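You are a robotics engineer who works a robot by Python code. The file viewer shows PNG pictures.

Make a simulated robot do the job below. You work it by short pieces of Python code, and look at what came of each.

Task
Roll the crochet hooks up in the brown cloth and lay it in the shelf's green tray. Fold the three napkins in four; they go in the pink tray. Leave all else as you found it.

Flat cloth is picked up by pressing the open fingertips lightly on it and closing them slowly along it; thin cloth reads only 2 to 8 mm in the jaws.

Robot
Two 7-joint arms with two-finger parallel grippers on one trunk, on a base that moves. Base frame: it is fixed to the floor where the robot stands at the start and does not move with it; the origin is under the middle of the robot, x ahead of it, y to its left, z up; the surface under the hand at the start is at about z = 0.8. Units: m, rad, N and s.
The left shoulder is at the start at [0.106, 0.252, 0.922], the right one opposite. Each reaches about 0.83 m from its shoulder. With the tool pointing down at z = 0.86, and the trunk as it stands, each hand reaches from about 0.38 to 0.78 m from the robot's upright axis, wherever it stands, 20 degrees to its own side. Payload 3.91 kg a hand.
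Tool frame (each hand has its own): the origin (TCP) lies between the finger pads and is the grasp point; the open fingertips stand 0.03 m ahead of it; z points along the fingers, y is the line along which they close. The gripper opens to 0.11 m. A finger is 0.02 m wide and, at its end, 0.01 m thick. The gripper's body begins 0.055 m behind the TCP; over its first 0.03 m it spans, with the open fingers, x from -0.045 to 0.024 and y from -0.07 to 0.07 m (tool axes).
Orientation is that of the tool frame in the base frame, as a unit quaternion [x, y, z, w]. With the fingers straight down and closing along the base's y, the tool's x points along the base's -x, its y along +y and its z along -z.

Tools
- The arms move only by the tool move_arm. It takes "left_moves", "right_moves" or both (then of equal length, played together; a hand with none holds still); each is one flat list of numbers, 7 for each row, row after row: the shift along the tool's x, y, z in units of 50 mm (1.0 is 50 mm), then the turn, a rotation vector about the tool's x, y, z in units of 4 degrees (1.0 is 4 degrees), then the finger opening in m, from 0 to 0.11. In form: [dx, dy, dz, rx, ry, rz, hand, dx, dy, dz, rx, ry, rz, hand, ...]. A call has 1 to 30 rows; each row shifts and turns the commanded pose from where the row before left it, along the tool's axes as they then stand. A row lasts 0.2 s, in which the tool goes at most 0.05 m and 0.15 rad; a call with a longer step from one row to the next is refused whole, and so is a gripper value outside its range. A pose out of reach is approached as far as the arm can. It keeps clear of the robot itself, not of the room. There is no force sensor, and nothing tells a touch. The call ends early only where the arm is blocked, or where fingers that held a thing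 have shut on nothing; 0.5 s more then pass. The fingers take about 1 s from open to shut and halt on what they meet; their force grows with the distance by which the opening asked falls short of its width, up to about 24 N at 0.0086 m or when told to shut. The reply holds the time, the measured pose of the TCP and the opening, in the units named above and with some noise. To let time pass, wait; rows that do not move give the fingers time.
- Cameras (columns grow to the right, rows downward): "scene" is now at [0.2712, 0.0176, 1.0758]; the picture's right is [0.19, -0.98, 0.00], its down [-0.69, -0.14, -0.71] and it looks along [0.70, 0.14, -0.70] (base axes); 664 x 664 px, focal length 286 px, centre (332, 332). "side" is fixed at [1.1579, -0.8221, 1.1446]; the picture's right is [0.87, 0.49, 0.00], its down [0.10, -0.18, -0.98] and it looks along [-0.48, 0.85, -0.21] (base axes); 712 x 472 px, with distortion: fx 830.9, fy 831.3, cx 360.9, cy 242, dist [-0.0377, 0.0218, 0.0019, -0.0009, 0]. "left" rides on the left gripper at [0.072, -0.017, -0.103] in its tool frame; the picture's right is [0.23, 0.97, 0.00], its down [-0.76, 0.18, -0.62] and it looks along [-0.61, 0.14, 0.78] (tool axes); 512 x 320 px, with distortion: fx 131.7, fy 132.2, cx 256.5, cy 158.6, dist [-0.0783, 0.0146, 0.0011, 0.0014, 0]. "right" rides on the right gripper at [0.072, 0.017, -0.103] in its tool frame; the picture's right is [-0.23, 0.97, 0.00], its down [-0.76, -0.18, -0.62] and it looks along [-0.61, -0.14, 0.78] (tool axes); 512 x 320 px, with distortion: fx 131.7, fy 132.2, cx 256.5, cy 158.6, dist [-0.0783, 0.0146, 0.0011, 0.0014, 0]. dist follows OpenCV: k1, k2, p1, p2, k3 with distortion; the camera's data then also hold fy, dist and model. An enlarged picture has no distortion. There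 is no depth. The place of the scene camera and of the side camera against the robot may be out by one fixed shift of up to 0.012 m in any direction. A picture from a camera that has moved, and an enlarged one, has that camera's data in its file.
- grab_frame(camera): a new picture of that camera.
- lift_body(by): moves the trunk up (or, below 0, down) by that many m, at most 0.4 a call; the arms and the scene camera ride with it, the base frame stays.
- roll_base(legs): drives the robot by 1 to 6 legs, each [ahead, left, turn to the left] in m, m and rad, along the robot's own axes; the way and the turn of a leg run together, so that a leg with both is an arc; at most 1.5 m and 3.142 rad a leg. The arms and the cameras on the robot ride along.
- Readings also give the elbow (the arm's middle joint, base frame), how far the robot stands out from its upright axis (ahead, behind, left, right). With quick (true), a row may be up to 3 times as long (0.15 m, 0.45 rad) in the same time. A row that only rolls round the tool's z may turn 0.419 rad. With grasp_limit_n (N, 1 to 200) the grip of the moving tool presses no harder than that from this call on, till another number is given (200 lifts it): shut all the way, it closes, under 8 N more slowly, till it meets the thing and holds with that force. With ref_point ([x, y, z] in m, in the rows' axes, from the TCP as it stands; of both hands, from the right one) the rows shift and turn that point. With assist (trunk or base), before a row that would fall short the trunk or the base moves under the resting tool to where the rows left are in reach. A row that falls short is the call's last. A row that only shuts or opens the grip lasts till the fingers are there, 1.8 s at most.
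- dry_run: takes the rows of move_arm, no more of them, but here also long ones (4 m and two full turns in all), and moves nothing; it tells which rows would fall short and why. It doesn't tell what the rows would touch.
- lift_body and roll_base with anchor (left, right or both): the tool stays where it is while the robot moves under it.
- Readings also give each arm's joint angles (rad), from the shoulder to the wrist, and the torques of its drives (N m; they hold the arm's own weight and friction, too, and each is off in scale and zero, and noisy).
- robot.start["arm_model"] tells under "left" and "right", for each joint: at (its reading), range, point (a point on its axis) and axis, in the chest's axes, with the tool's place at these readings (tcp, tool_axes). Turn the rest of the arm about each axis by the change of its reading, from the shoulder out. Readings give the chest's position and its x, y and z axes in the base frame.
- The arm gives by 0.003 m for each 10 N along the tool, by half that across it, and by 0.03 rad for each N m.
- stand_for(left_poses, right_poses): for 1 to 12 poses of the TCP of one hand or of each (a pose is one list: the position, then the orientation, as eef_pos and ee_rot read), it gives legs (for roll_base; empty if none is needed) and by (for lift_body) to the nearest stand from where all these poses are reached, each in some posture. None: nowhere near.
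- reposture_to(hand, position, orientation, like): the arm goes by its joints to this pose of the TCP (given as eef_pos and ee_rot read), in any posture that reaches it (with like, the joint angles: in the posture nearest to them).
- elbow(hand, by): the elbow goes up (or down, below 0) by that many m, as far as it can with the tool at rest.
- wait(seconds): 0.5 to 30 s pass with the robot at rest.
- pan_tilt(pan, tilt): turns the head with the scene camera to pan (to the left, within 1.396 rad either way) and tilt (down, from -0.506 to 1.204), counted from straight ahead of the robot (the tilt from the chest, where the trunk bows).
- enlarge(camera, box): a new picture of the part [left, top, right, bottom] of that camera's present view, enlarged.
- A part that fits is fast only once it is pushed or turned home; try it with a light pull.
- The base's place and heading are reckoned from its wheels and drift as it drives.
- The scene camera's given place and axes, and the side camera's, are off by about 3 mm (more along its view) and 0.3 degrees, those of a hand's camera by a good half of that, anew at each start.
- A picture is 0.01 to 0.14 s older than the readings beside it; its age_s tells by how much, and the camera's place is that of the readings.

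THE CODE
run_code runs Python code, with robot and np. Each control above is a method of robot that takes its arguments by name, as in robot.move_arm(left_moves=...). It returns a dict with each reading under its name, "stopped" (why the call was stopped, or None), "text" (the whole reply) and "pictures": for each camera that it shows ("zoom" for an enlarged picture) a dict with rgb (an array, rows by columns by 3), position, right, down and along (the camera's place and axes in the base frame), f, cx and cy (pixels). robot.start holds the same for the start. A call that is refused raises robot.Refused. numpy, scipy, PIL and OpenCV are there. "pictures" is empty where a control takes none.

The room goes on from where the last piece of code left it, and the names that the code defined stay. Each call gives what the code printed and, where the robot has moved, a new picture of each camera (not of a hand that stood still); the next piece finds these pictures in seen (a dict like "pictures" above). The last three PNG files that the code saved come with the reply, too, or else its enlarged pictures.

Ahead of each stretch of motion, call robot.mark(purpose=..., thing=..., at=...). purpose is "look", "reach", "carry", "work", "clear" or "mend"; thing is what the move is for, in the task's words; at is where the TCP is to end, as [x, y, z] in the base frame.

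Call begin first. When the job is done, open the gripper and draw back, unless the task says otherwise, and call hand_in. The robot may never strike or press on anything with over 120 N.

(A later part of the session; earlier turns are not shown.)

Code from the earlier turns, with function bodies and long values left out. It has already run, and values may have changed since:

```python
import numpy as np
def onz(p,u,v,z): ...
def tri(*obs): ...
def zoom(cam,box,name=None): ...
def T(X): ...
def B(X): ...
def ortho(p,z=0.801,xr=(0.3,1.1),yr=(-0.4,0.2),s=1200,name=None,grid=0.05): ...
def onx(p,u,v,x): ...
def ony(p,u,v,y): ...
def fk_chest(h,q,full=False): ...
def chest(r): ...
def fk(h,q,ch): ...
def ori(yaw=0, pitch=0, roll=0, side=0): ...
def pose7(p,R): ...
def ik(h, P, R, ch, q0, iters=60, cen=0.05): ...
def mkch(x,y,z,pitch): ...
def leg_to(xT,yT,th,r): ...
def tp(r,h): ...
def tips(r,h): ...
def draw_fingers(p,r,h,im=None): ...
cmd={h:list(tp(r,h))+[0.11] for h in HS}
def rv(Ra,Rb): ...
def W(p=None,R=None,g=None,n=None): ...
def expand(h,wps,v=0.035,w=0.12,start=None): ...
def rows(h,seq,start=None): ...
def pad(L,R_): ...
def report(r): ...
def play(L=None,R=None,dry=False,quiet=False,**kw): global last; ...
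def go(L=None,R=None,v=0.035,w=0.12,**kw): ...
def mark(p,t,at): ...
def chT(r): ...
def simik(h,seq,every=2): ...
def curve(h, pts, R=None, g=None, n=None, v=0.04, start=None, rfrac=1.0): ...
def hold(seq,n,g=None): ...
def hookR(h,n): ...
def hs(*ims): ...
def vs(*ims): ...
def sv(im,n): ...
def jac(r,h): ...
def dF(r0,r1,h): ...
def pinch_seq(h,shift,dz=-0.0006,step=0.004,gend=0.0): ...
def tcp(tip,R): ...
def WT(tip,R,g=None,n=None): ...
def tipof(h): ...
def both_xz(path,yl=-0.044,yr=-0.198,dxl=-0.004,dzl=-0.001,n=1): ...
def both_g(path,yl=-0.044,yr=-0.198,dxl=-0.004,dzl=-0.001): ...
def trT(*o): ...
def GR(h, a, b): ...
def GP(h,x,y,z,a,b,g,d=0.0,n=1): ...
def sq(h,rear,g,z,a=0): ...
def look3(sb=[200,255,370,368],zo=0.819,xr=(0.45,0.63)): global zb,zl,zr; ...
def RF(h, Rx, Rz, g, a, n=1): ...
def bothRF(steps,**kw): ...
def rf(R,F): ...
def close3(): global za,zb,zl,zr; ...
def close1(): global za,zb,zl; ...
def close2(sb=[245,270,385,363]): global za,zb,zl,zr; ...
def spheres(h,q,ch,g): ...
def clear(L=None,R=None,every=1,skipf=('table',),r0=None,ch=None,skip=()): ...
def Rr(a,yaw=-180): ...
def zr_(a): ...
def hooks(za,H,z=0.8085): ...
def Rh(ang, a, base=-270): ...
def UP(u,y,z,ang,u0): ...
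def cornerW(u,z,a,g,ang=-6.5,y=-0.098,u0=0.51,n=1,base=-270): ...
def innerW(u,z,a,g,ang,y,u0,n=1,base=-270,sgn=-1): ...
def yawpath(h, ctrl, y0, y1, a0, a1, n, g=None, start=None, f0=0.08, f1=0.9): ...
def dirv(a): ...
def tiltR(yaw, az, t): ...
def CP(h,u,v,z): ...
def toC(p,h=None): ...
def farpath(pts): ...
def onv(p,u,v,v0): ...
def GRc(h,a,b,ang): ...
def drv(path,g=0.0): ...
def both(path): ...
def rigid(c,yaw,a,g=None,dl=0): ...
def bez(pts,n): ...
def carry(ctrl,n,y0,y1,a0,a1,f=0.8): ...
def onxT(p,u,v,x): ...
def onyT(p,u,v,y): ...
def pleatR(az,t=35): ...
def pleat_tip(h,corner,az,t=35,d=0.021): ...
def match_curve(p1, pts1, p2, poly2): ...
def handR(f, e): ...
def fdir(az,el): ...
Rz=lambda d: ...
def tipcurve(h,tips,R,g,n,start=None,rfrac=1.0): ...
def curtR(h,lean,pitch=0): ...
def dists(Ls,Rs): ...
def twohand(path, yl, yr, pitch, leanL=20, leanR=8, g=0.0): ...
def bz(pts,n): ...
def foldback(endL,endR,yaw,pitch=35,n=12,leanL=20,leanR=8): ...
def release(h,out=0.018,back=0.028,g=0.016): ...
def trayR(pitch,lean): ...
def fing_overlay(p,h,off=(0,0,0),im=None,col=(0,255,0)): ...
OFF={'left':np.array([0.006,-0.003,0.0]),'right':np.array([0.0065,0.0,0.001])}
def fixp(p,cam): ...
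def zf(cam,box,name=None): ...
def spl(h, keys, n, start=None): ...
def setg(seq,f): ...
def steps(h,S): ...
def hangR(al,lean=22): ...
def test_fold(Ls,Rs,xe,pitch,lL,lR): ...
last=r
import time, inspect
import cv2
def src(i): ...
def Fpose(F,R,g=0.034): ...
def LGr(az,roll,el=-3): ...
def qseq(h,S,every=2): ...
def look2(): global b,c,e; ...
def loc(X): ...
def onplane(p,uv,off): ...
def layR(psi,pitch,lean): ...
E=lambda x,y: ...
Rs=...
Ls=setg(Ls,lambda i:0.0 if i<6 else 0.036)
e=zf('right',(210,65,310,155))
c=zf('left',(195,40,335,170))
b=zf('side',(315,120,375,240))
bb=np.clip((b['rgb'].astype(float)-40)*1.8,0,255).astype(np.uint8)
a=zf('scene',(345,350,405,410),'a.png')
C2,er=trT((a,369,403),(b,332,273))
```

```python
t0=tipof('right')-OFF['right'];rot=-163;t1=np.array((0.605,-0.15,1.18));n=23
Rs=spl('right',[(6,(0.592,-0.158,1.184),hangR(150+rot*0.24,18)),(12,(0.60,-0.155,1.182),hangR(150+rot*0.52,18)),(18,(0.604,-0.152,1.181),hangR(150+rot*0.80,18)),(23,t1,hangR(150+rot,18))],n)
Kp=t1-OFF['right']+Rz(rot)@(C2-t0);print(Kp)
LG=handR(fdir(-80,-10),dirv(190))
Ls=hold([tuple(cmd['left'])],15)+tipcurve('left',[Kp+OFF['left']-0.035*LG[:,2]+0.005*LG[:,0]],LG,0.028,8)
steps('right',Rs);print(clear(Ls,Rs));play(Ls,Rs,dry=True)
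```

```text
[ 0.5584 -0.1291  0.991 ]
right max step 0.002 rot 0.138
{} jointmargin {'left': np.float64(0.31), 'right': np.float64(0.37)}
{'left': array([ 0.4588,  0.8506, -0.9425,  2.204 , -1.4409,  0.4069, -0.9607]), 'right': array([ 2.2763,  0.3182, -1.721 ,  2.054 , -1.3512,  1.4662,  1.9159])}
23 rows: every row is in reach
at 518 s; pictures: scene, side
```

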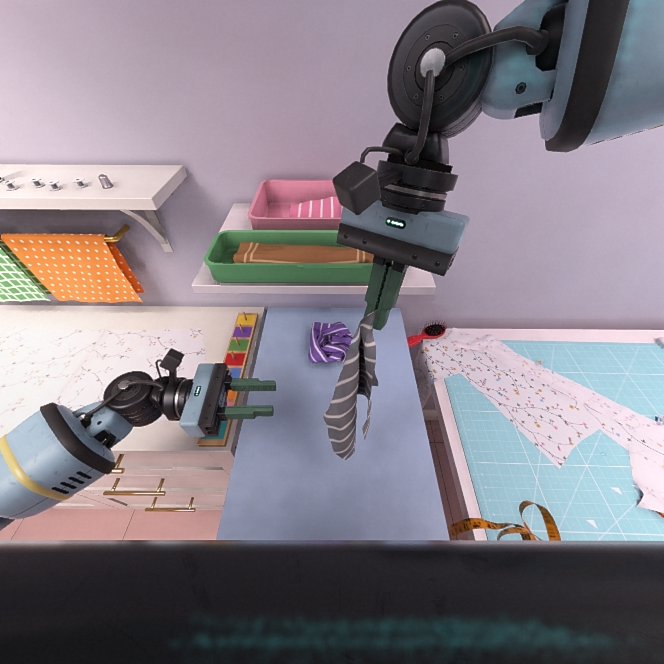

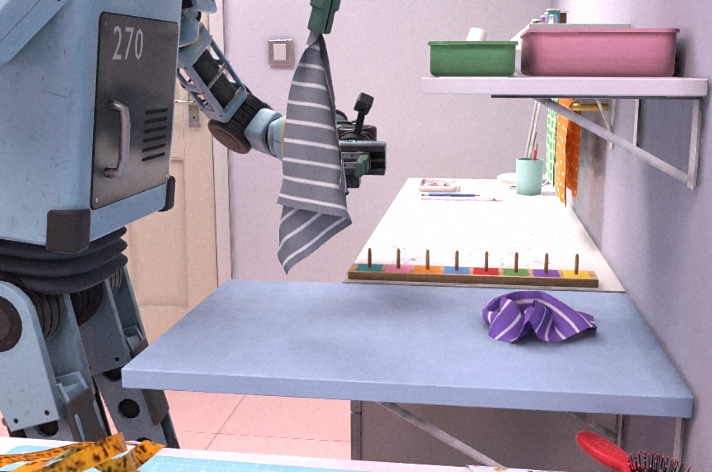

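```python
t1=np.array((0.622,-0.15,1.18))
Rs=spl('right',[(6,(0.594,-0.158,1.184),hangR(150+rot*0.24,18)),(12,(0.606,-0.155,1.182),hangR(150+rot*0.52,18)),(18,(0.617,-0.152,1.181),hangR(150+rot*0.80,18)),(23,t1,hangR(150+rot,18))],n)
Kp=t1-OFF['right']+Rz(rot)@(C2-t0);print(Kp)
Ls=hold([tuple(cmd['left'])],15)+tipcurve('left',[Kp+OFF['left']-0.038*LG[:,2]+0.005*LG[:,0]],LG,0.028,8)
clear(Ls,Rs)
mark('reach','grey napkin',Ls[-1][0])
r=play(Ls,Rs)
time.sleep(2.5)
a=zf('scene',(290,350,390,450),'a.png');c=zf('left',(205,70,315,170));b=zf('side',(270,110,400,290),'b.png')
sv(cv2.resize(c['rgb'],None,fx=2,fy=2,interpolation=cv2.INTER_CUBIC),'c.png')
```

```text
[ 0.5754 -0.1291  0.991 ]
{} jointmargin {'left': np.float64(0.35), 'right': np.float64(0.4)}
l P [ 0.5701 -0.0661  1.0096] err [0.2 0.9 1.9] rot0.6 g 0.0294 q [ 0.52  0.86 -0.97  2.16 -1.33  0.4  -1.04] elb [0.37 0.38 1.05]
r P [ 0.6147 -0.1491  1.2081] err [ 1.7 -1.2 -0.4] rot0.3 g 0.0017 q [ 2.63  0.19 -2.1   2.   -1.1   1.09  1.72] elb [ 0.47 -0.4   1.52]
at 525 s; pictures: scene, right, left, side, a.png, b.png, c.png
```

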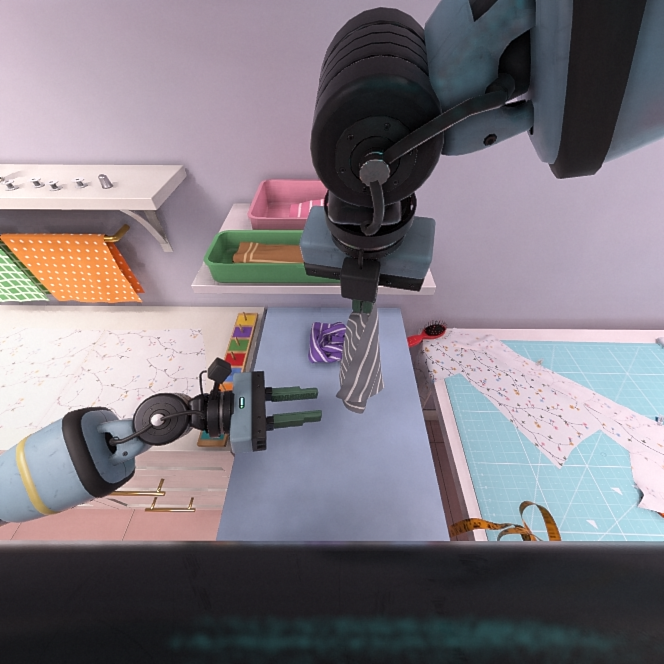

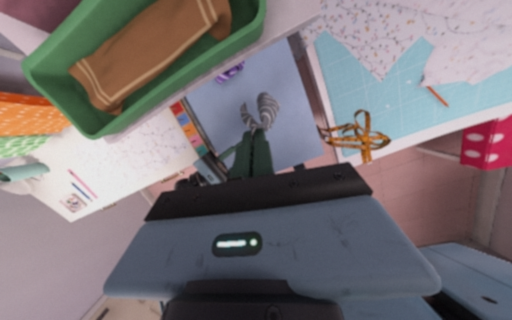

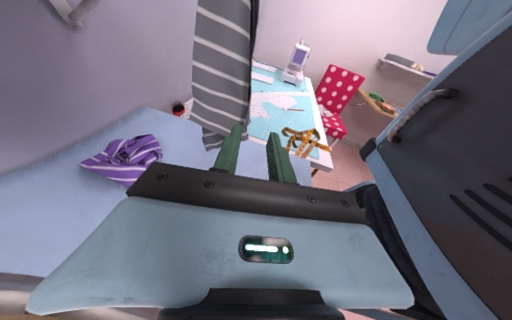

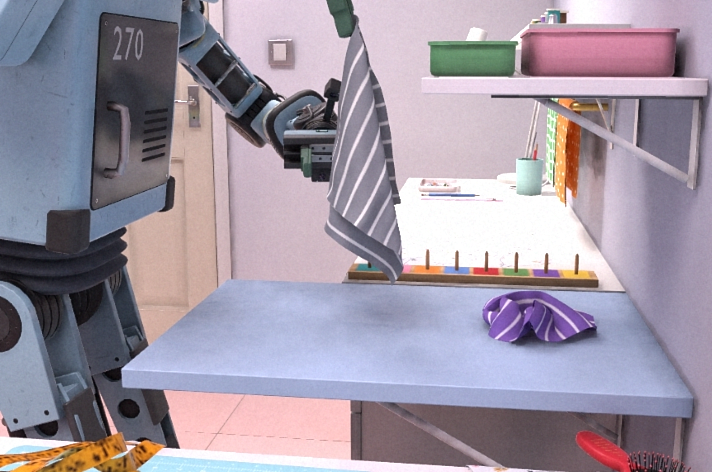

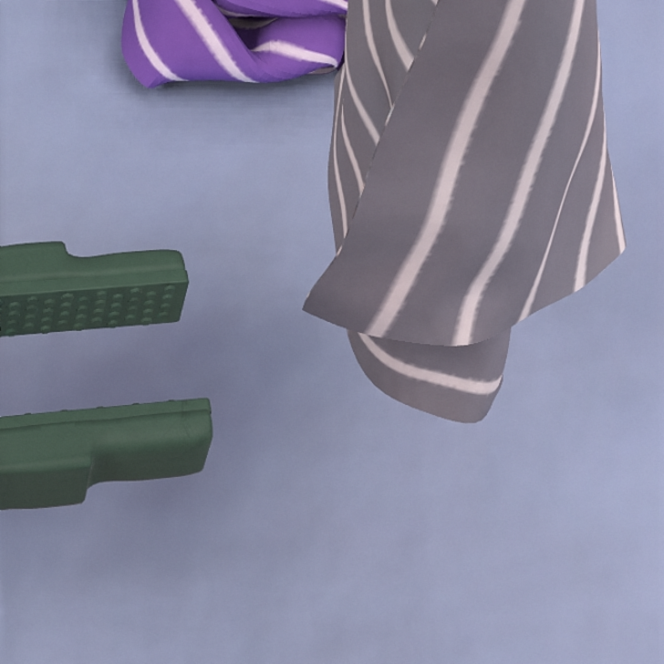

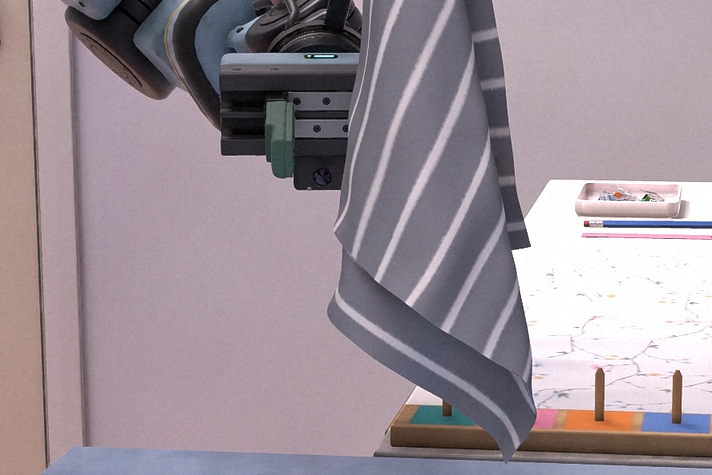

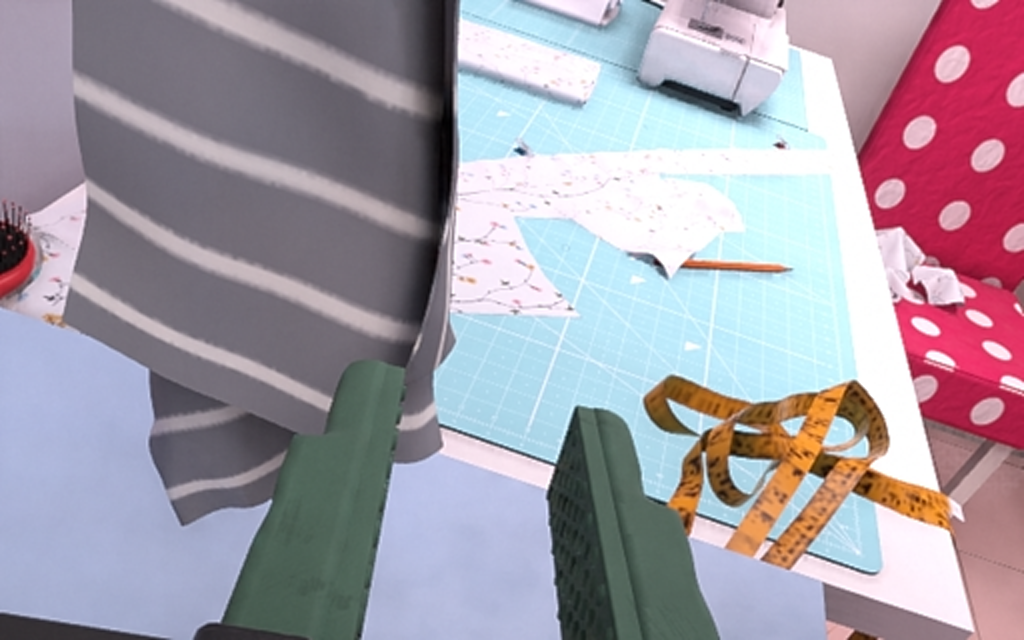

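```python
H=match_curve(a,[(303,310),(318,282),(340,252),(365,180),(395,100)],c,np.array([(380,425),(395,390),(408,360),(425,310),(440,250),(450,200),(455,120),(453,0)])/2)
print('bottom',trT((a,455,345),(c,455/2,345/2)),trT((a,455,345),(b,334,232)))
_=match_curve(a,[(335,324),(375,336),(420,342)],c,np.array([(390,400),(410,385),(435,370),(448,358),(455,345)])/2)
print('finger',trT((a,188,280),(c,203,184)));P,R=tp(last,'left');print(P+R@[0.009,-0.0147,0.03]-OFF['left'])
```

```text
(303, 310) [198. 195.] [ 0.5931 -0.1175  0.99  ] [0.0, 0.0]
(318, 282) [212. 155.] [ 0.5906 -0.1211  1.0089] [0.0, 0.0]
(340, 252) [222. 117.] [ 0.5907 -0.1263  1.0234] [0.0, 0.0]
(365, 180) [227.  38.] [ 0.5949 -0.1316  1.0493] [0.0, 0.0]
(395, 100) [226.   0.] [ 0.603  -0.1385  1.0616] [0.005, 0.005]
bottom (array([ 0.5876, -0.157 ,  0.9807]), [0.0006, 0.0006]) (array([ 0.5896, -0.1572,  0.9794]), [0.0006, 0.0006])
(335, 324) [207. 191.] [ 0.5906 -0.1258  0.9875] [0.0, 0.0]
(375, 336) [214. 187.] [ 0.5892 -0.1363  0.9837] [0.0, 0.0]
(420, 342) [208. 191.] [ 0.5941 -0.1489  0.9711] [0.0, 0.0]
finger (array([ 0.5865, -0.089 ,  1.0166]), [0.0002, 0.0002])
[ 0.584  -0.0911  1.0135]
at 525 s; pictures: none, as the robot has not moved
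```

```python
kF=np.array([0.5865,-0.089,1.0166])-(cmd['left'][0]+cmd['left'][1]@[0.009,-0.0147,0.03]);print(kF)
K=np.array([0.5931,-0.1175,0.990])
LG=handR(fdir(-97,-15),dirv(173))
Pg=K-kF-LG@np.array([-0.0055,-0.003,0.0085])
Ls=curve('left',[Pg-0.03*LG[:,2],Pg],LG,0.026,6)
steps('left',Ls);clear(Ls,None)
r=play(Ls,None)
time.sleep(0.4)
a=zf('scene',(300,360,380,440));c=zf('left',(210,80,300,160))
sv(hs(a['rgb'],cv2.resize(c['rgb'],None,fx=2,fy=2,interpolation=cv2.INTER_CUBIC)),'m.png')
```

```text
[-0.0033  0.0061  0.0052]
left max step 0.012 rot 0.061
{} jointmargin {'left': np.float64(0.39)}
l P [ 0.5949 -0.1155  0.9945] err [0.6 1.  2.2] rot0.2 g 0.0266 q [ 0.72  0.63 -1.03  1.89 -1.23  0.77 -1.14] elb [0.43 0.31 1.04]
r P [ 0.6147 -0.1491  1.2083] err [ 1.7 -1.2 -0.2] rot0.6 g 0.0017 q [ 2.63  0.19 -2.1   2.   -1.1   1.09  1.72] elb [ 0.47 -0.4   1.52]
at 528 s; pictures: scene, left, side, m.png
```

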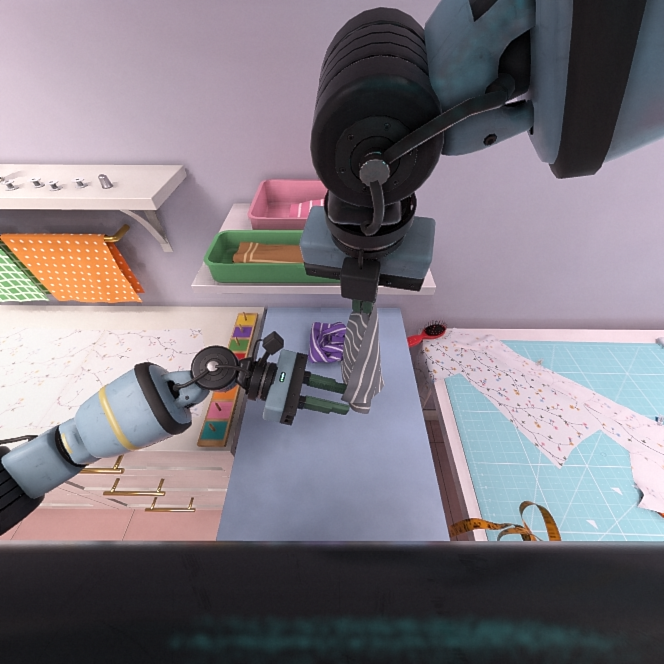

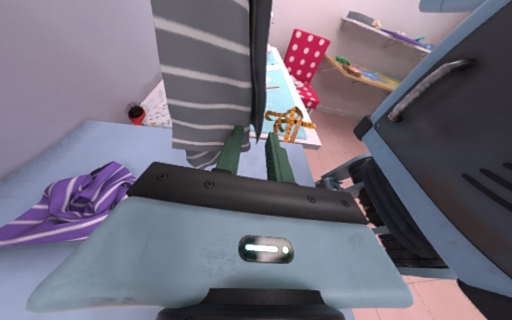

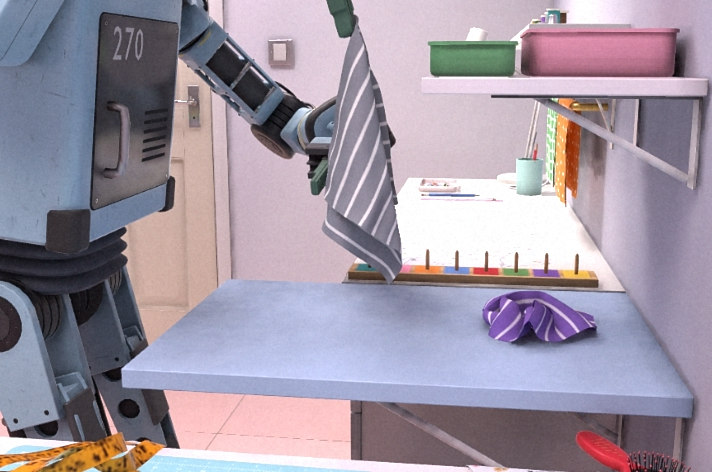

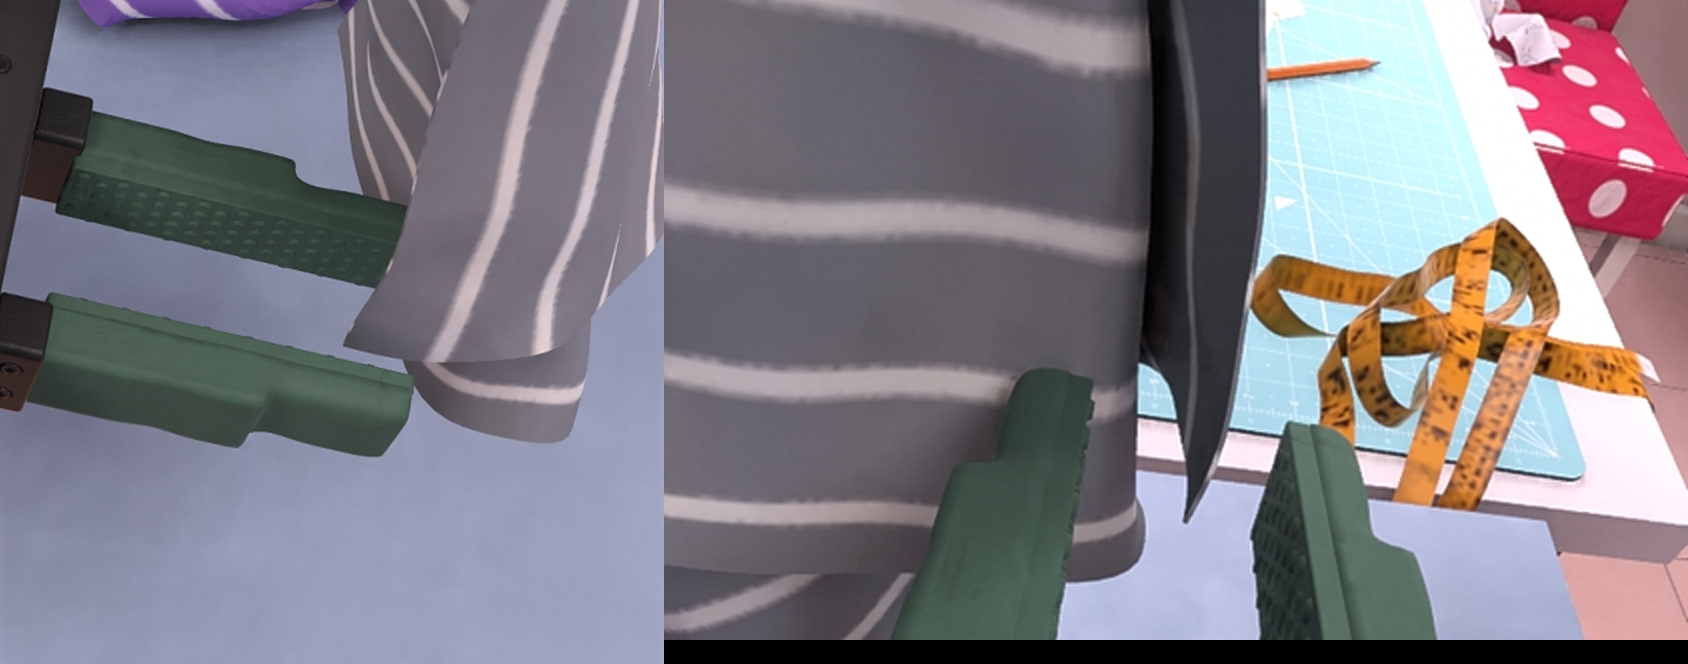

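```python
P,R=tp(last,'left');g=last['left_grip_width']
F,er=trT((a,413,375),(c,310.5,212));k2=F-(P+R@[0.009,g/2,0.03]);print(F,er,k2)
K,er=trT((a,343,346),(c,260.5,261));print(K,er,'in tool',R.T@(K-k2-P))
H=match_curve(a,[(385,355),(428,361)],c,np.array([(521,522),(522,470),(515,410),(500,370),(480,345)])/2);print([np.round(R.T@(h_-k2-P),4) for h_ in H])
```

```text
[ 0.5735 -0.1407  0.9979] [0.0001, 0.0001] [-0.0044  0.0043  0.0024]
[ 0.5859 -0.1279  0.988 ] [0.0012, 0.0012] in tool [-0.0042  0.0025  0.0189]
(385, 355) [261. 255.] [ 0.5852 -0.1359  0.9834] [0.0, 0.0]
(428, 361) [261. 235.] [ 0.5844 -0.1448  0.9825] [0.0, 0.0]
[array([-0.0066,  0.0022,  0.0278]), array([-0.0051,  0.002 ,  0.0367])]
at 528 s; pictures: none, as the robot has not moved
```

```python
P,R,g=cmd['left']
Ls=[(P+R@[0,0.004,-0.002],R,0.022),(P+R@[0,0.010,-0.002],R,0.018),(P+R@[0.0,0.0135,0.002],R,0.018),(P+R@[-0.0005,0.0145,0.008],R,0.018)]
r=play(Ls,None)
time.sleep(0.8)
a=zf('scene',(300,360,380,440));c=zf('left',(210,80,300,160))
sv(hs(a['rgb'],cv2.resize(c['rgb'],None,fx=2,fy=2,interpolation=cv2.INTER_CUBIC)),'m.png')
```

```text
l P [ 0.5796 -0.121   0.992 ] err [0.6 1.3 2.3] rot0.2 g 0.0185 q [ 0.71  0.64 -1.05  1.93 -1.27  0.73 -1.12] elb [0.43 0.32 1.03]
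r P [ 0.6146 -0.1491  1.2083] err [ 1.6 -1.1 -0.2] rot0.6 g 0.0017 q [ 2.63  0.19 -2.1   2.   -1.1   1.09  1.72] elb [ 0.47 -0.4   1.52]
at 530 s; pictures: scene, left, side, m.png
```

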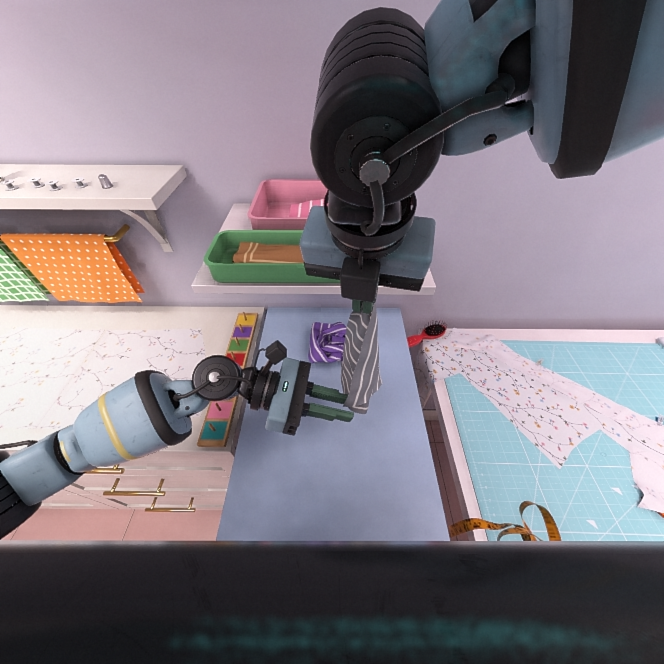

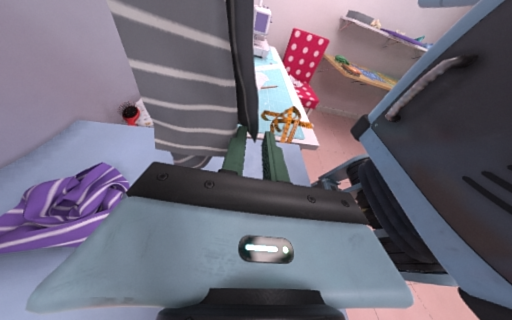

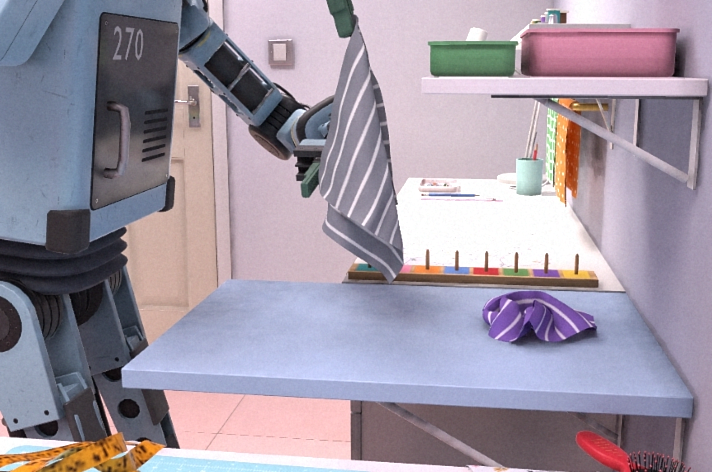

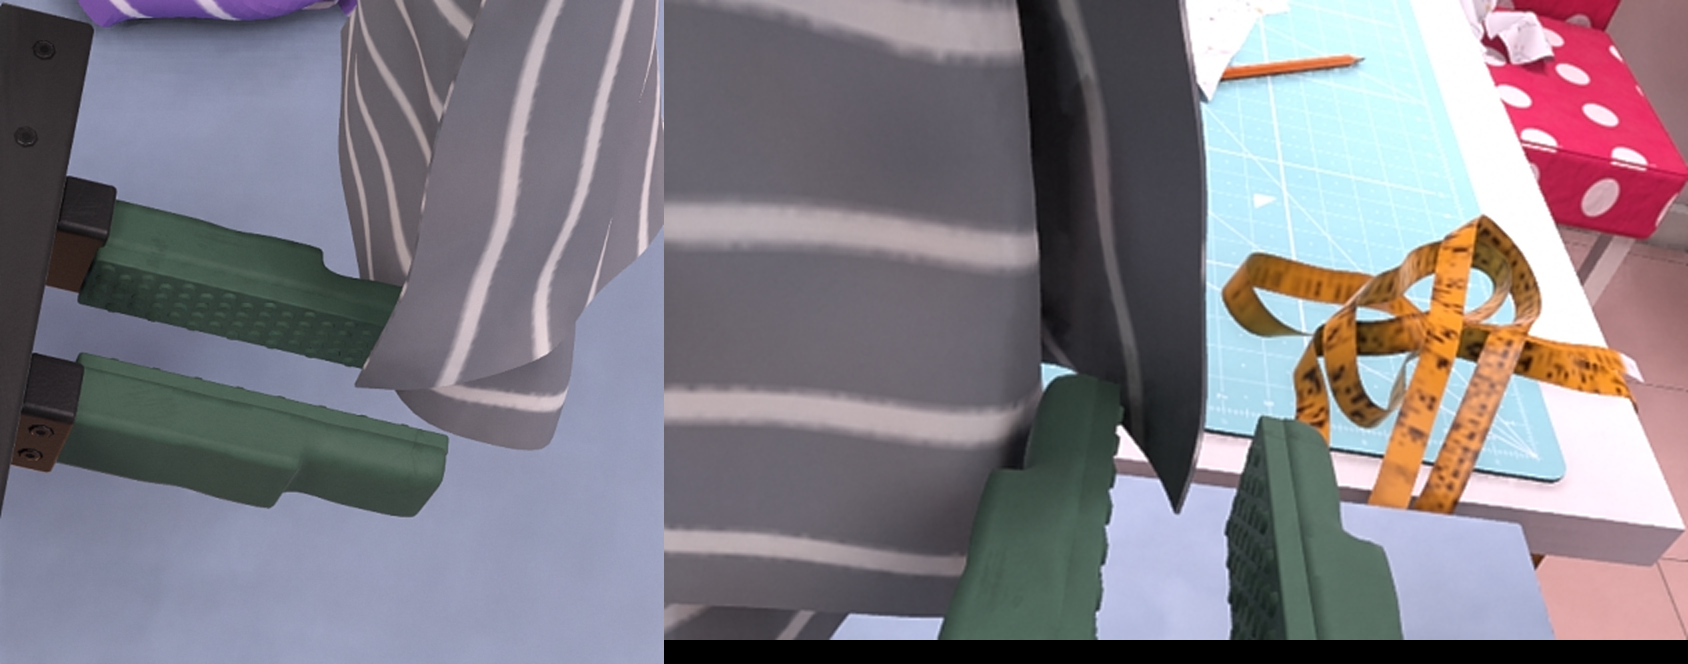

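```python
P,R=tp(last,'left');g=last['left_grip_width']
F,er=trT((a,447,436),(c,299,208.5));k2=F-(P+R@[0.009,g/2,0.03]);print(F,er,k2)
K,er=trT((a,355,386),(c,257,256.5));print(K,er,'in tool',R.T@(K-k2-P))
H=match_curve(a,[(395,388),(440,386)],c,np.array([(514,513),(490,465),(460,425),(420,385),(385,350)])/2);print([np.round(R.T@(h_-k2-P),4) for h_ in H])
```

```text
[ 0.5617 -0.1471  0.9957] [0.0002, 0.0002] [-0.0049  0.0039  0.0028]
[ 0.574  -0.1295  0.9927] [0.0005, 0.0005] in tool [ 0.0013 -0.0008  0.0125]
(395, 388) [251. 245.] [ 0.5749 -0.1374  0.9893] [0.0, 0.0]
(440, 386) [241. 227.] [ 0.5769 -0.1468  0.9864] [0.0, 0.0]
[array([-0.0001, -0.0026,  0.0209]), array([-0.0005, -0.0057,  0.0304])]
at 530 s; pictures: none, as the robot has not moved
```

```python
P,R,g=cmd['left']
LG=handR(fdir(-88,-14),dirv(182))
Kc=P+R@np.array([0.0013,-0.0008,0.0125])
Pg=Kc-LG@np.array([-0.0052,-0.002,0.009])
Ls=curve('left',[Pg],LG,0.018,2)+[(Pg,LG,0.0),(Pg,LG,0.0)]
r=play(Ls,None)
a=zf('scene',(300,360,380,440));c=zf('left',(210,80,300,160))
sv(hs(a['rgb'],cv2.resize(c['rgb'],None,fx=2,fy=2,interpolation=cv2.INTER_CUBIC)),'m.png')
```

```text
l P [ 0.5758 -0.1256  0.9973] err [-0.1  1.7  2.3] rot0.3 g 0.0017 q [ 0.7   0.68 -1.11  2.04 -1.47  0.51 -0.89] elb [0.42 0.33 1.04]
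r P [ 0.6146 -0.1491  1.2083] err [ 1.6 -1.1 -0.2] rot0.5 g 0.0017 q [ 2.63  0.2  -2.1   2.01 -1.1   1.09  1.72] elb [ 0.47 -0.4   1.52]
at 532 s; pictures: scene, left, side, m.png
```

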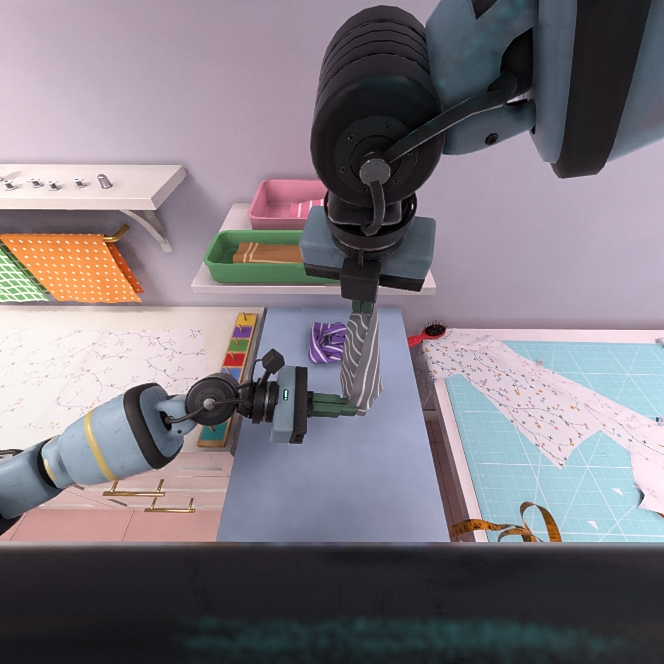

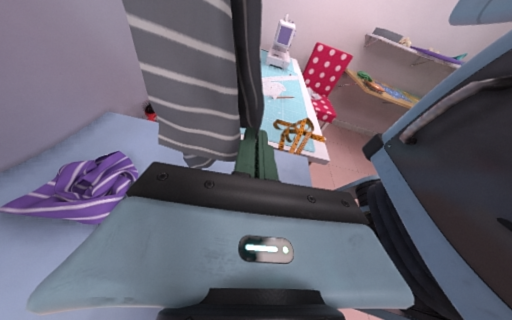

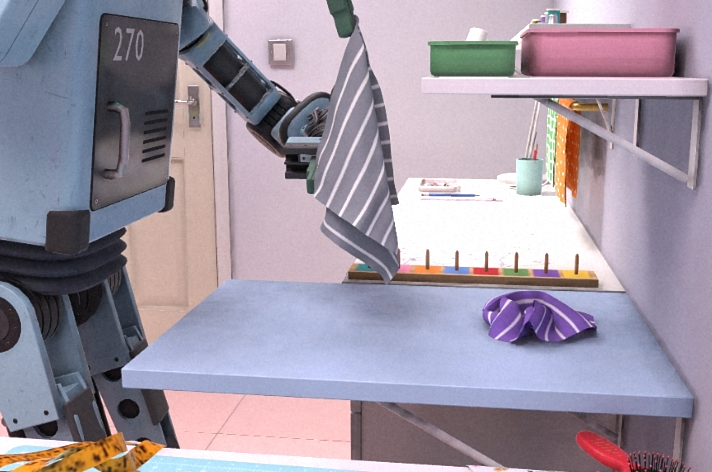

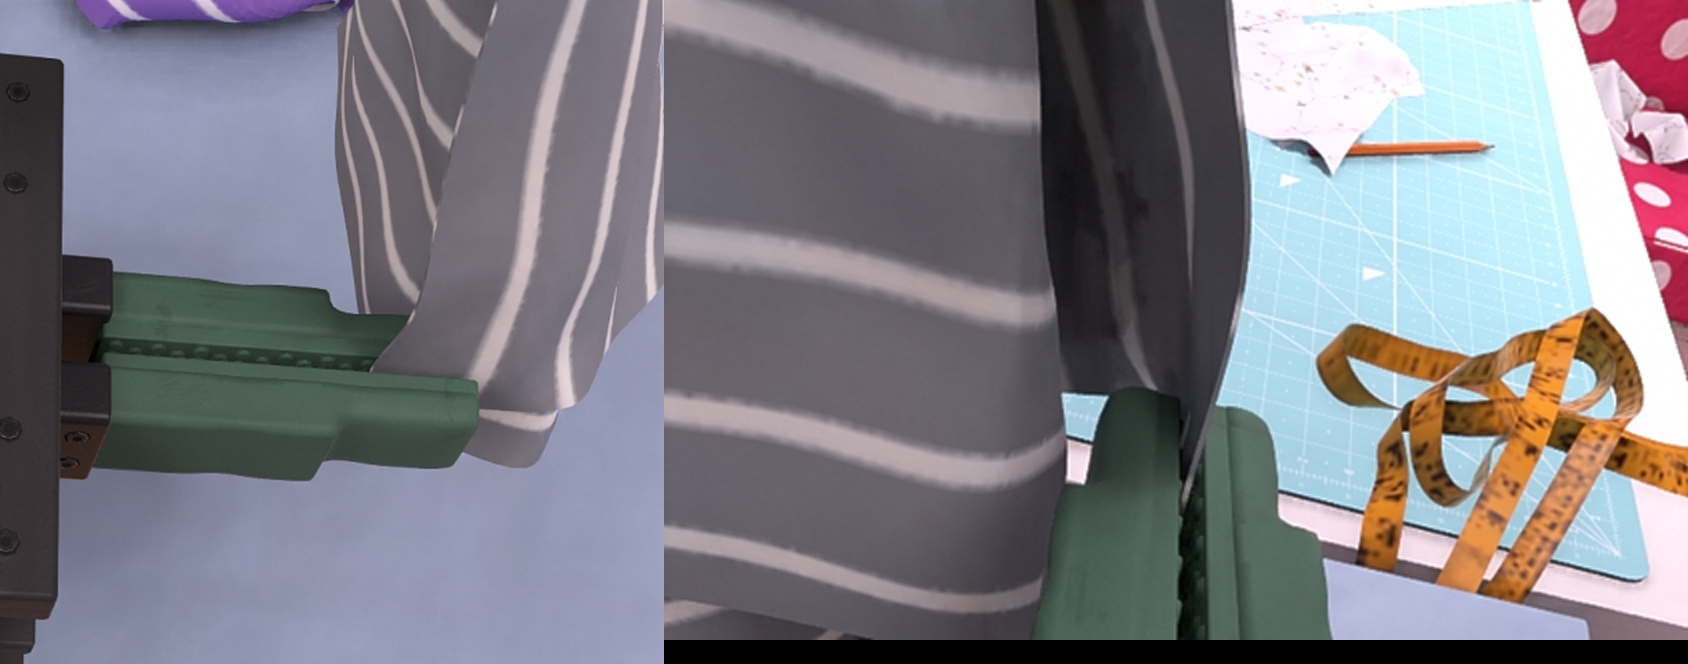

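```python
n=17
Ls=spl('left',[(4,(0.587,-0.11,1.005),handR(fdir(-94,-27),dirv(176))),(9,(0.585,-0.06,1.036),handR(fdir(-98,-52),dirv(174))),(17,(0.565,-0.015,1.07),curtR('left',5))],n)
Rs=spl('right',[(5,(0.61,-0.175,1.155),hangR(15,17)),(11,(0.585,-0.205,1.11),hangR(55,14)),(17,(0.563,-0.213,1.07),curtR('right',12))],n)
steps('left',Ls);steps('right',Rs);dists(Ls,Rs);print(clear(Ls,Rs));play(Ls,Rs,dry=True)
```

```text
left max step 0.015 rot 0.093
right max step 0.01 rot 0.12
[0.191 0.183 0.175 0.169 0.165 0.162 0.161 0.162 0.164 0.168 0.172 0.176 0.181 0.186 0.19  0.194 0.198]
{('left', 'shelf'): (np.float64(0.039), 6, 'body')} jointmargin {'left': np.float64(0.27), 'right': np.float64(0.21)}
{'left': array([ 1.8194,  0.6292, -1.5985,  2.2347, -1.4663,  1.4574,  0.0281]), 'right': array([ 1.8362,  0.7367, -1.6302,  2.2885, -1.4646,  1.3195, -0.0208])}
17 rows: every row is in reach
at 532 s; pictures: scene, side
```

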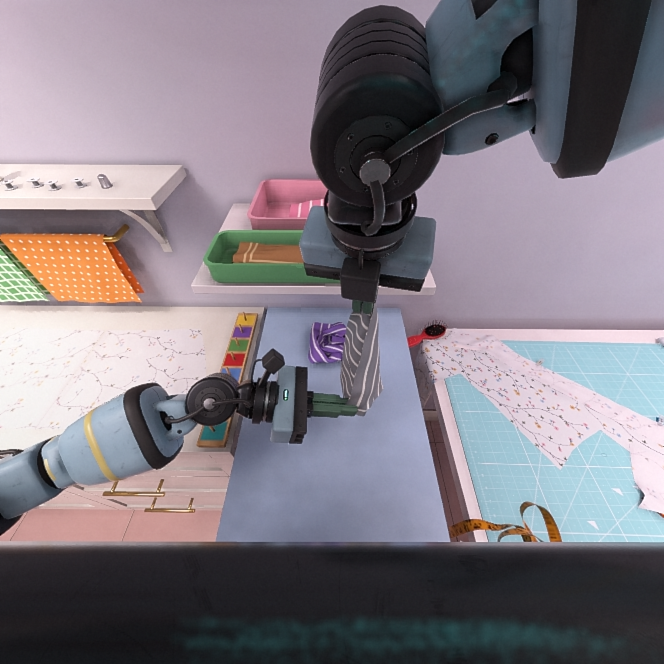

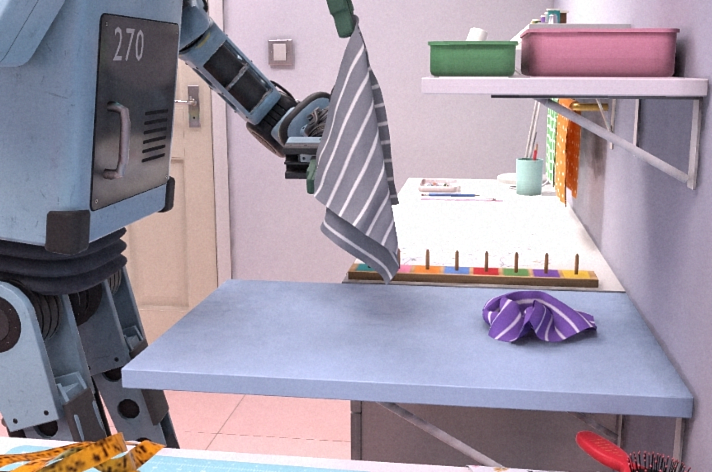

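```python
n=32
Ls=spl('left',[(4,(0.588,-0.12,1.015),handR(fdir(-90,-36),dirv(180))),(11,(0.595,-0.05,1.105),hangR(290,20)),(15,(0.60,-0.05,1.15),hangR(292,18)),(23,(0.605,-0.07,1.18),hangR(245,18)),(32,(0.605,-0.085,1.185),hangR(195,18))],n)
RG=handR(fdir(95,-5),dirv(5))
Rs=spl('right',[(6,(0.625,-0.18,1.16),hangR(-30,16)),(11,(0.625,-0.20,1.125),hangR(-35,14)),(14,(0.622,-0.225,1.125),hangR(-22,14)),(23,(0.61,-0.245,1.07),hangR(45,24)),(28,(0.605,-0.24,1.025),handR(fdir(82,-42),dirv(-8))),(32,(0.60,-0.235,1.0),handR(fdir(92,-12),dirv(2)))],n)
Rs=setg(Rs,lambda i:0.0 if i<10 else 0.032)
steps('left',Ls);steps('right',Rs);dists(Ls,Rs);print(clear(Ls,Rs));play(Ls,Rs,dry=True)
```

```text
left max step 0.018 rot 0.125
right max step 0.011 rot 0.164
[0.191 0.184 0.175 0.167 0.159 0.152 0.146 0.143 0.143 0.147 0.154 0.163 0.172 0.179 0.185 0.189 0.193 0.196 0.198 0.2   0.202 0.204 0.207 0.21
 0.213 0.217 0.221 0.225 0.229 0.233 0.236 0.238]
{'arms': (np.float64(0.019), 9, 'cam', 'body')} jointmargin {'left': np.float64(0.26), 'right': np.float64(0.12)}
{'left': array([ 2.1031,  0.33  , -1.6854,  1.6471, -0.8714,  1.5709, -1.591 ]), 'right': array([ 0.8571,  1.1003, -1.2167,  1.9268, -0.5274,  0.7598, -1.7154])}
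32 rows: every row is in reach
at 532 s; pictures: scene, side
```

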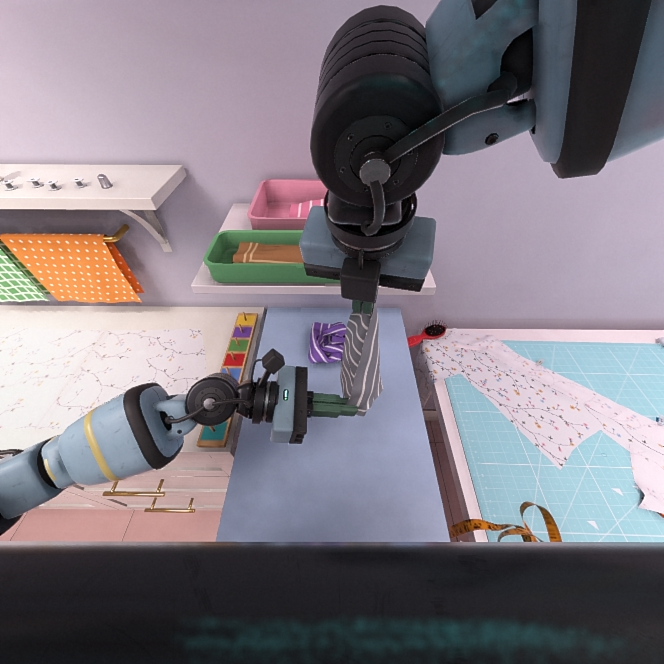

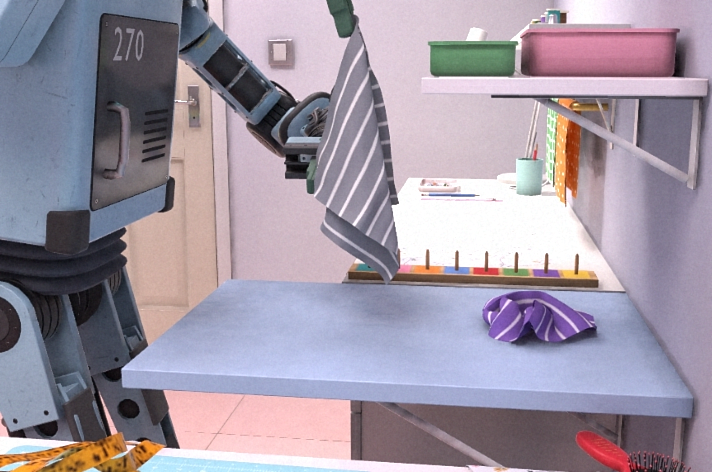

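```python
n=34
Ls=spl('left',[(4,(0.586,-0.115,1.015),handR(fdir(-90,-36),dirv(180))),(11,(0.592,-0.048,1.105),hangR(285,21)),(15,(0.60,-0.05,1.15),hangR(286,18)),(24,(0.605,-0.07,1.18),hangR(243,18)),(34,(0.605,-0.085,1.185),hangR(195,18))],n)
Rs=spl('right',[(6,(0.626,-0.188,1.16),hangR(-28,15)),(11,(0.628,-0.208,1.125),hangR(-32,12)),(14,(0.624,-0.23,1.125),hangR(-21,13)),(24,(0.61,-0.25,1.07),hangR(45,24)),(30,(0.605,-0.245,1.025),handR(fdir(80,-44),dirv(-10))),(34,(0.60,-0.24,1.003),handR(fdir(90,-20),dirv(0)))],n)
Rs=setg(Rs,lambda i:0.0 if i<10 else 0.032)
steps('left',Ls);steps('right',Rs);dists(Ls,Rs);clear(Ls,Rs)
mx=max(np.linalg.norm(rv(p[1],q[1])) for p,q in zip(Rs,Rs[1:]))
assert mx<0.149
mark('mend','grey napkin',Ls[-1][0])
r=play(Ls,Rs)
time.sleep(2.5)
a=zf('scene',(240,290,400,450),'a.png');c=zf('left',(205,60,305,150));e=zf('right',(185,30,325,170));b=zf('side',(250,20,450,280),'b.png')
sv(vs(cv2.resize(c['rgb'],None,fx=2,fy=2,interpolation=cv2.INTER_CUBIC),cv2.resize(e['rgb'],None,fx=2,fy=2,interpolation=cv2.INTER_CUBIC)),'c.png')
```

```text
left max step 0.017 rot 0.104
right max step 0.009 rot 0.131
[0.191 0.184 0.177 0.171 0.166 0.161 0.158 0.156 0.156 0.16  0.165 0.172 0.179 0.185 0.189 0.193 0.196 0.199 0.201 0.203 0.205 0.207 0.209 0.211
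 0.213 0.216 0.219 0.222 0.225 0.228 0.232 0.235 0.237 0.239]
{'arms': (np.float64(0.036), 9, 'cam', 'body')} jointmargin {'left': np.float64(0.26), 'right': np.float64(0.12)}
l P [ 0.614  -0.0807  1.2155] err [0.1 1.9 2. ] rot0.3 g 0.0017 q [ 1.84  0.32 -1.35  1.65 -1.08  1.79 -1.44] elb [0.58 0.22 1.31]
r P [ 0.603  -0.2693  1.0127] err [ 3.  -1.1 -0.6] rot0.6 g 0.0319 q [ 1.28  1.16 -1.66  2.   -0.48  0.62 -1.69] elb [ 0.41 -0.66  1.19]
at 543 s; pictures: scene, right, left, side, a.png, b.png, c.png
```

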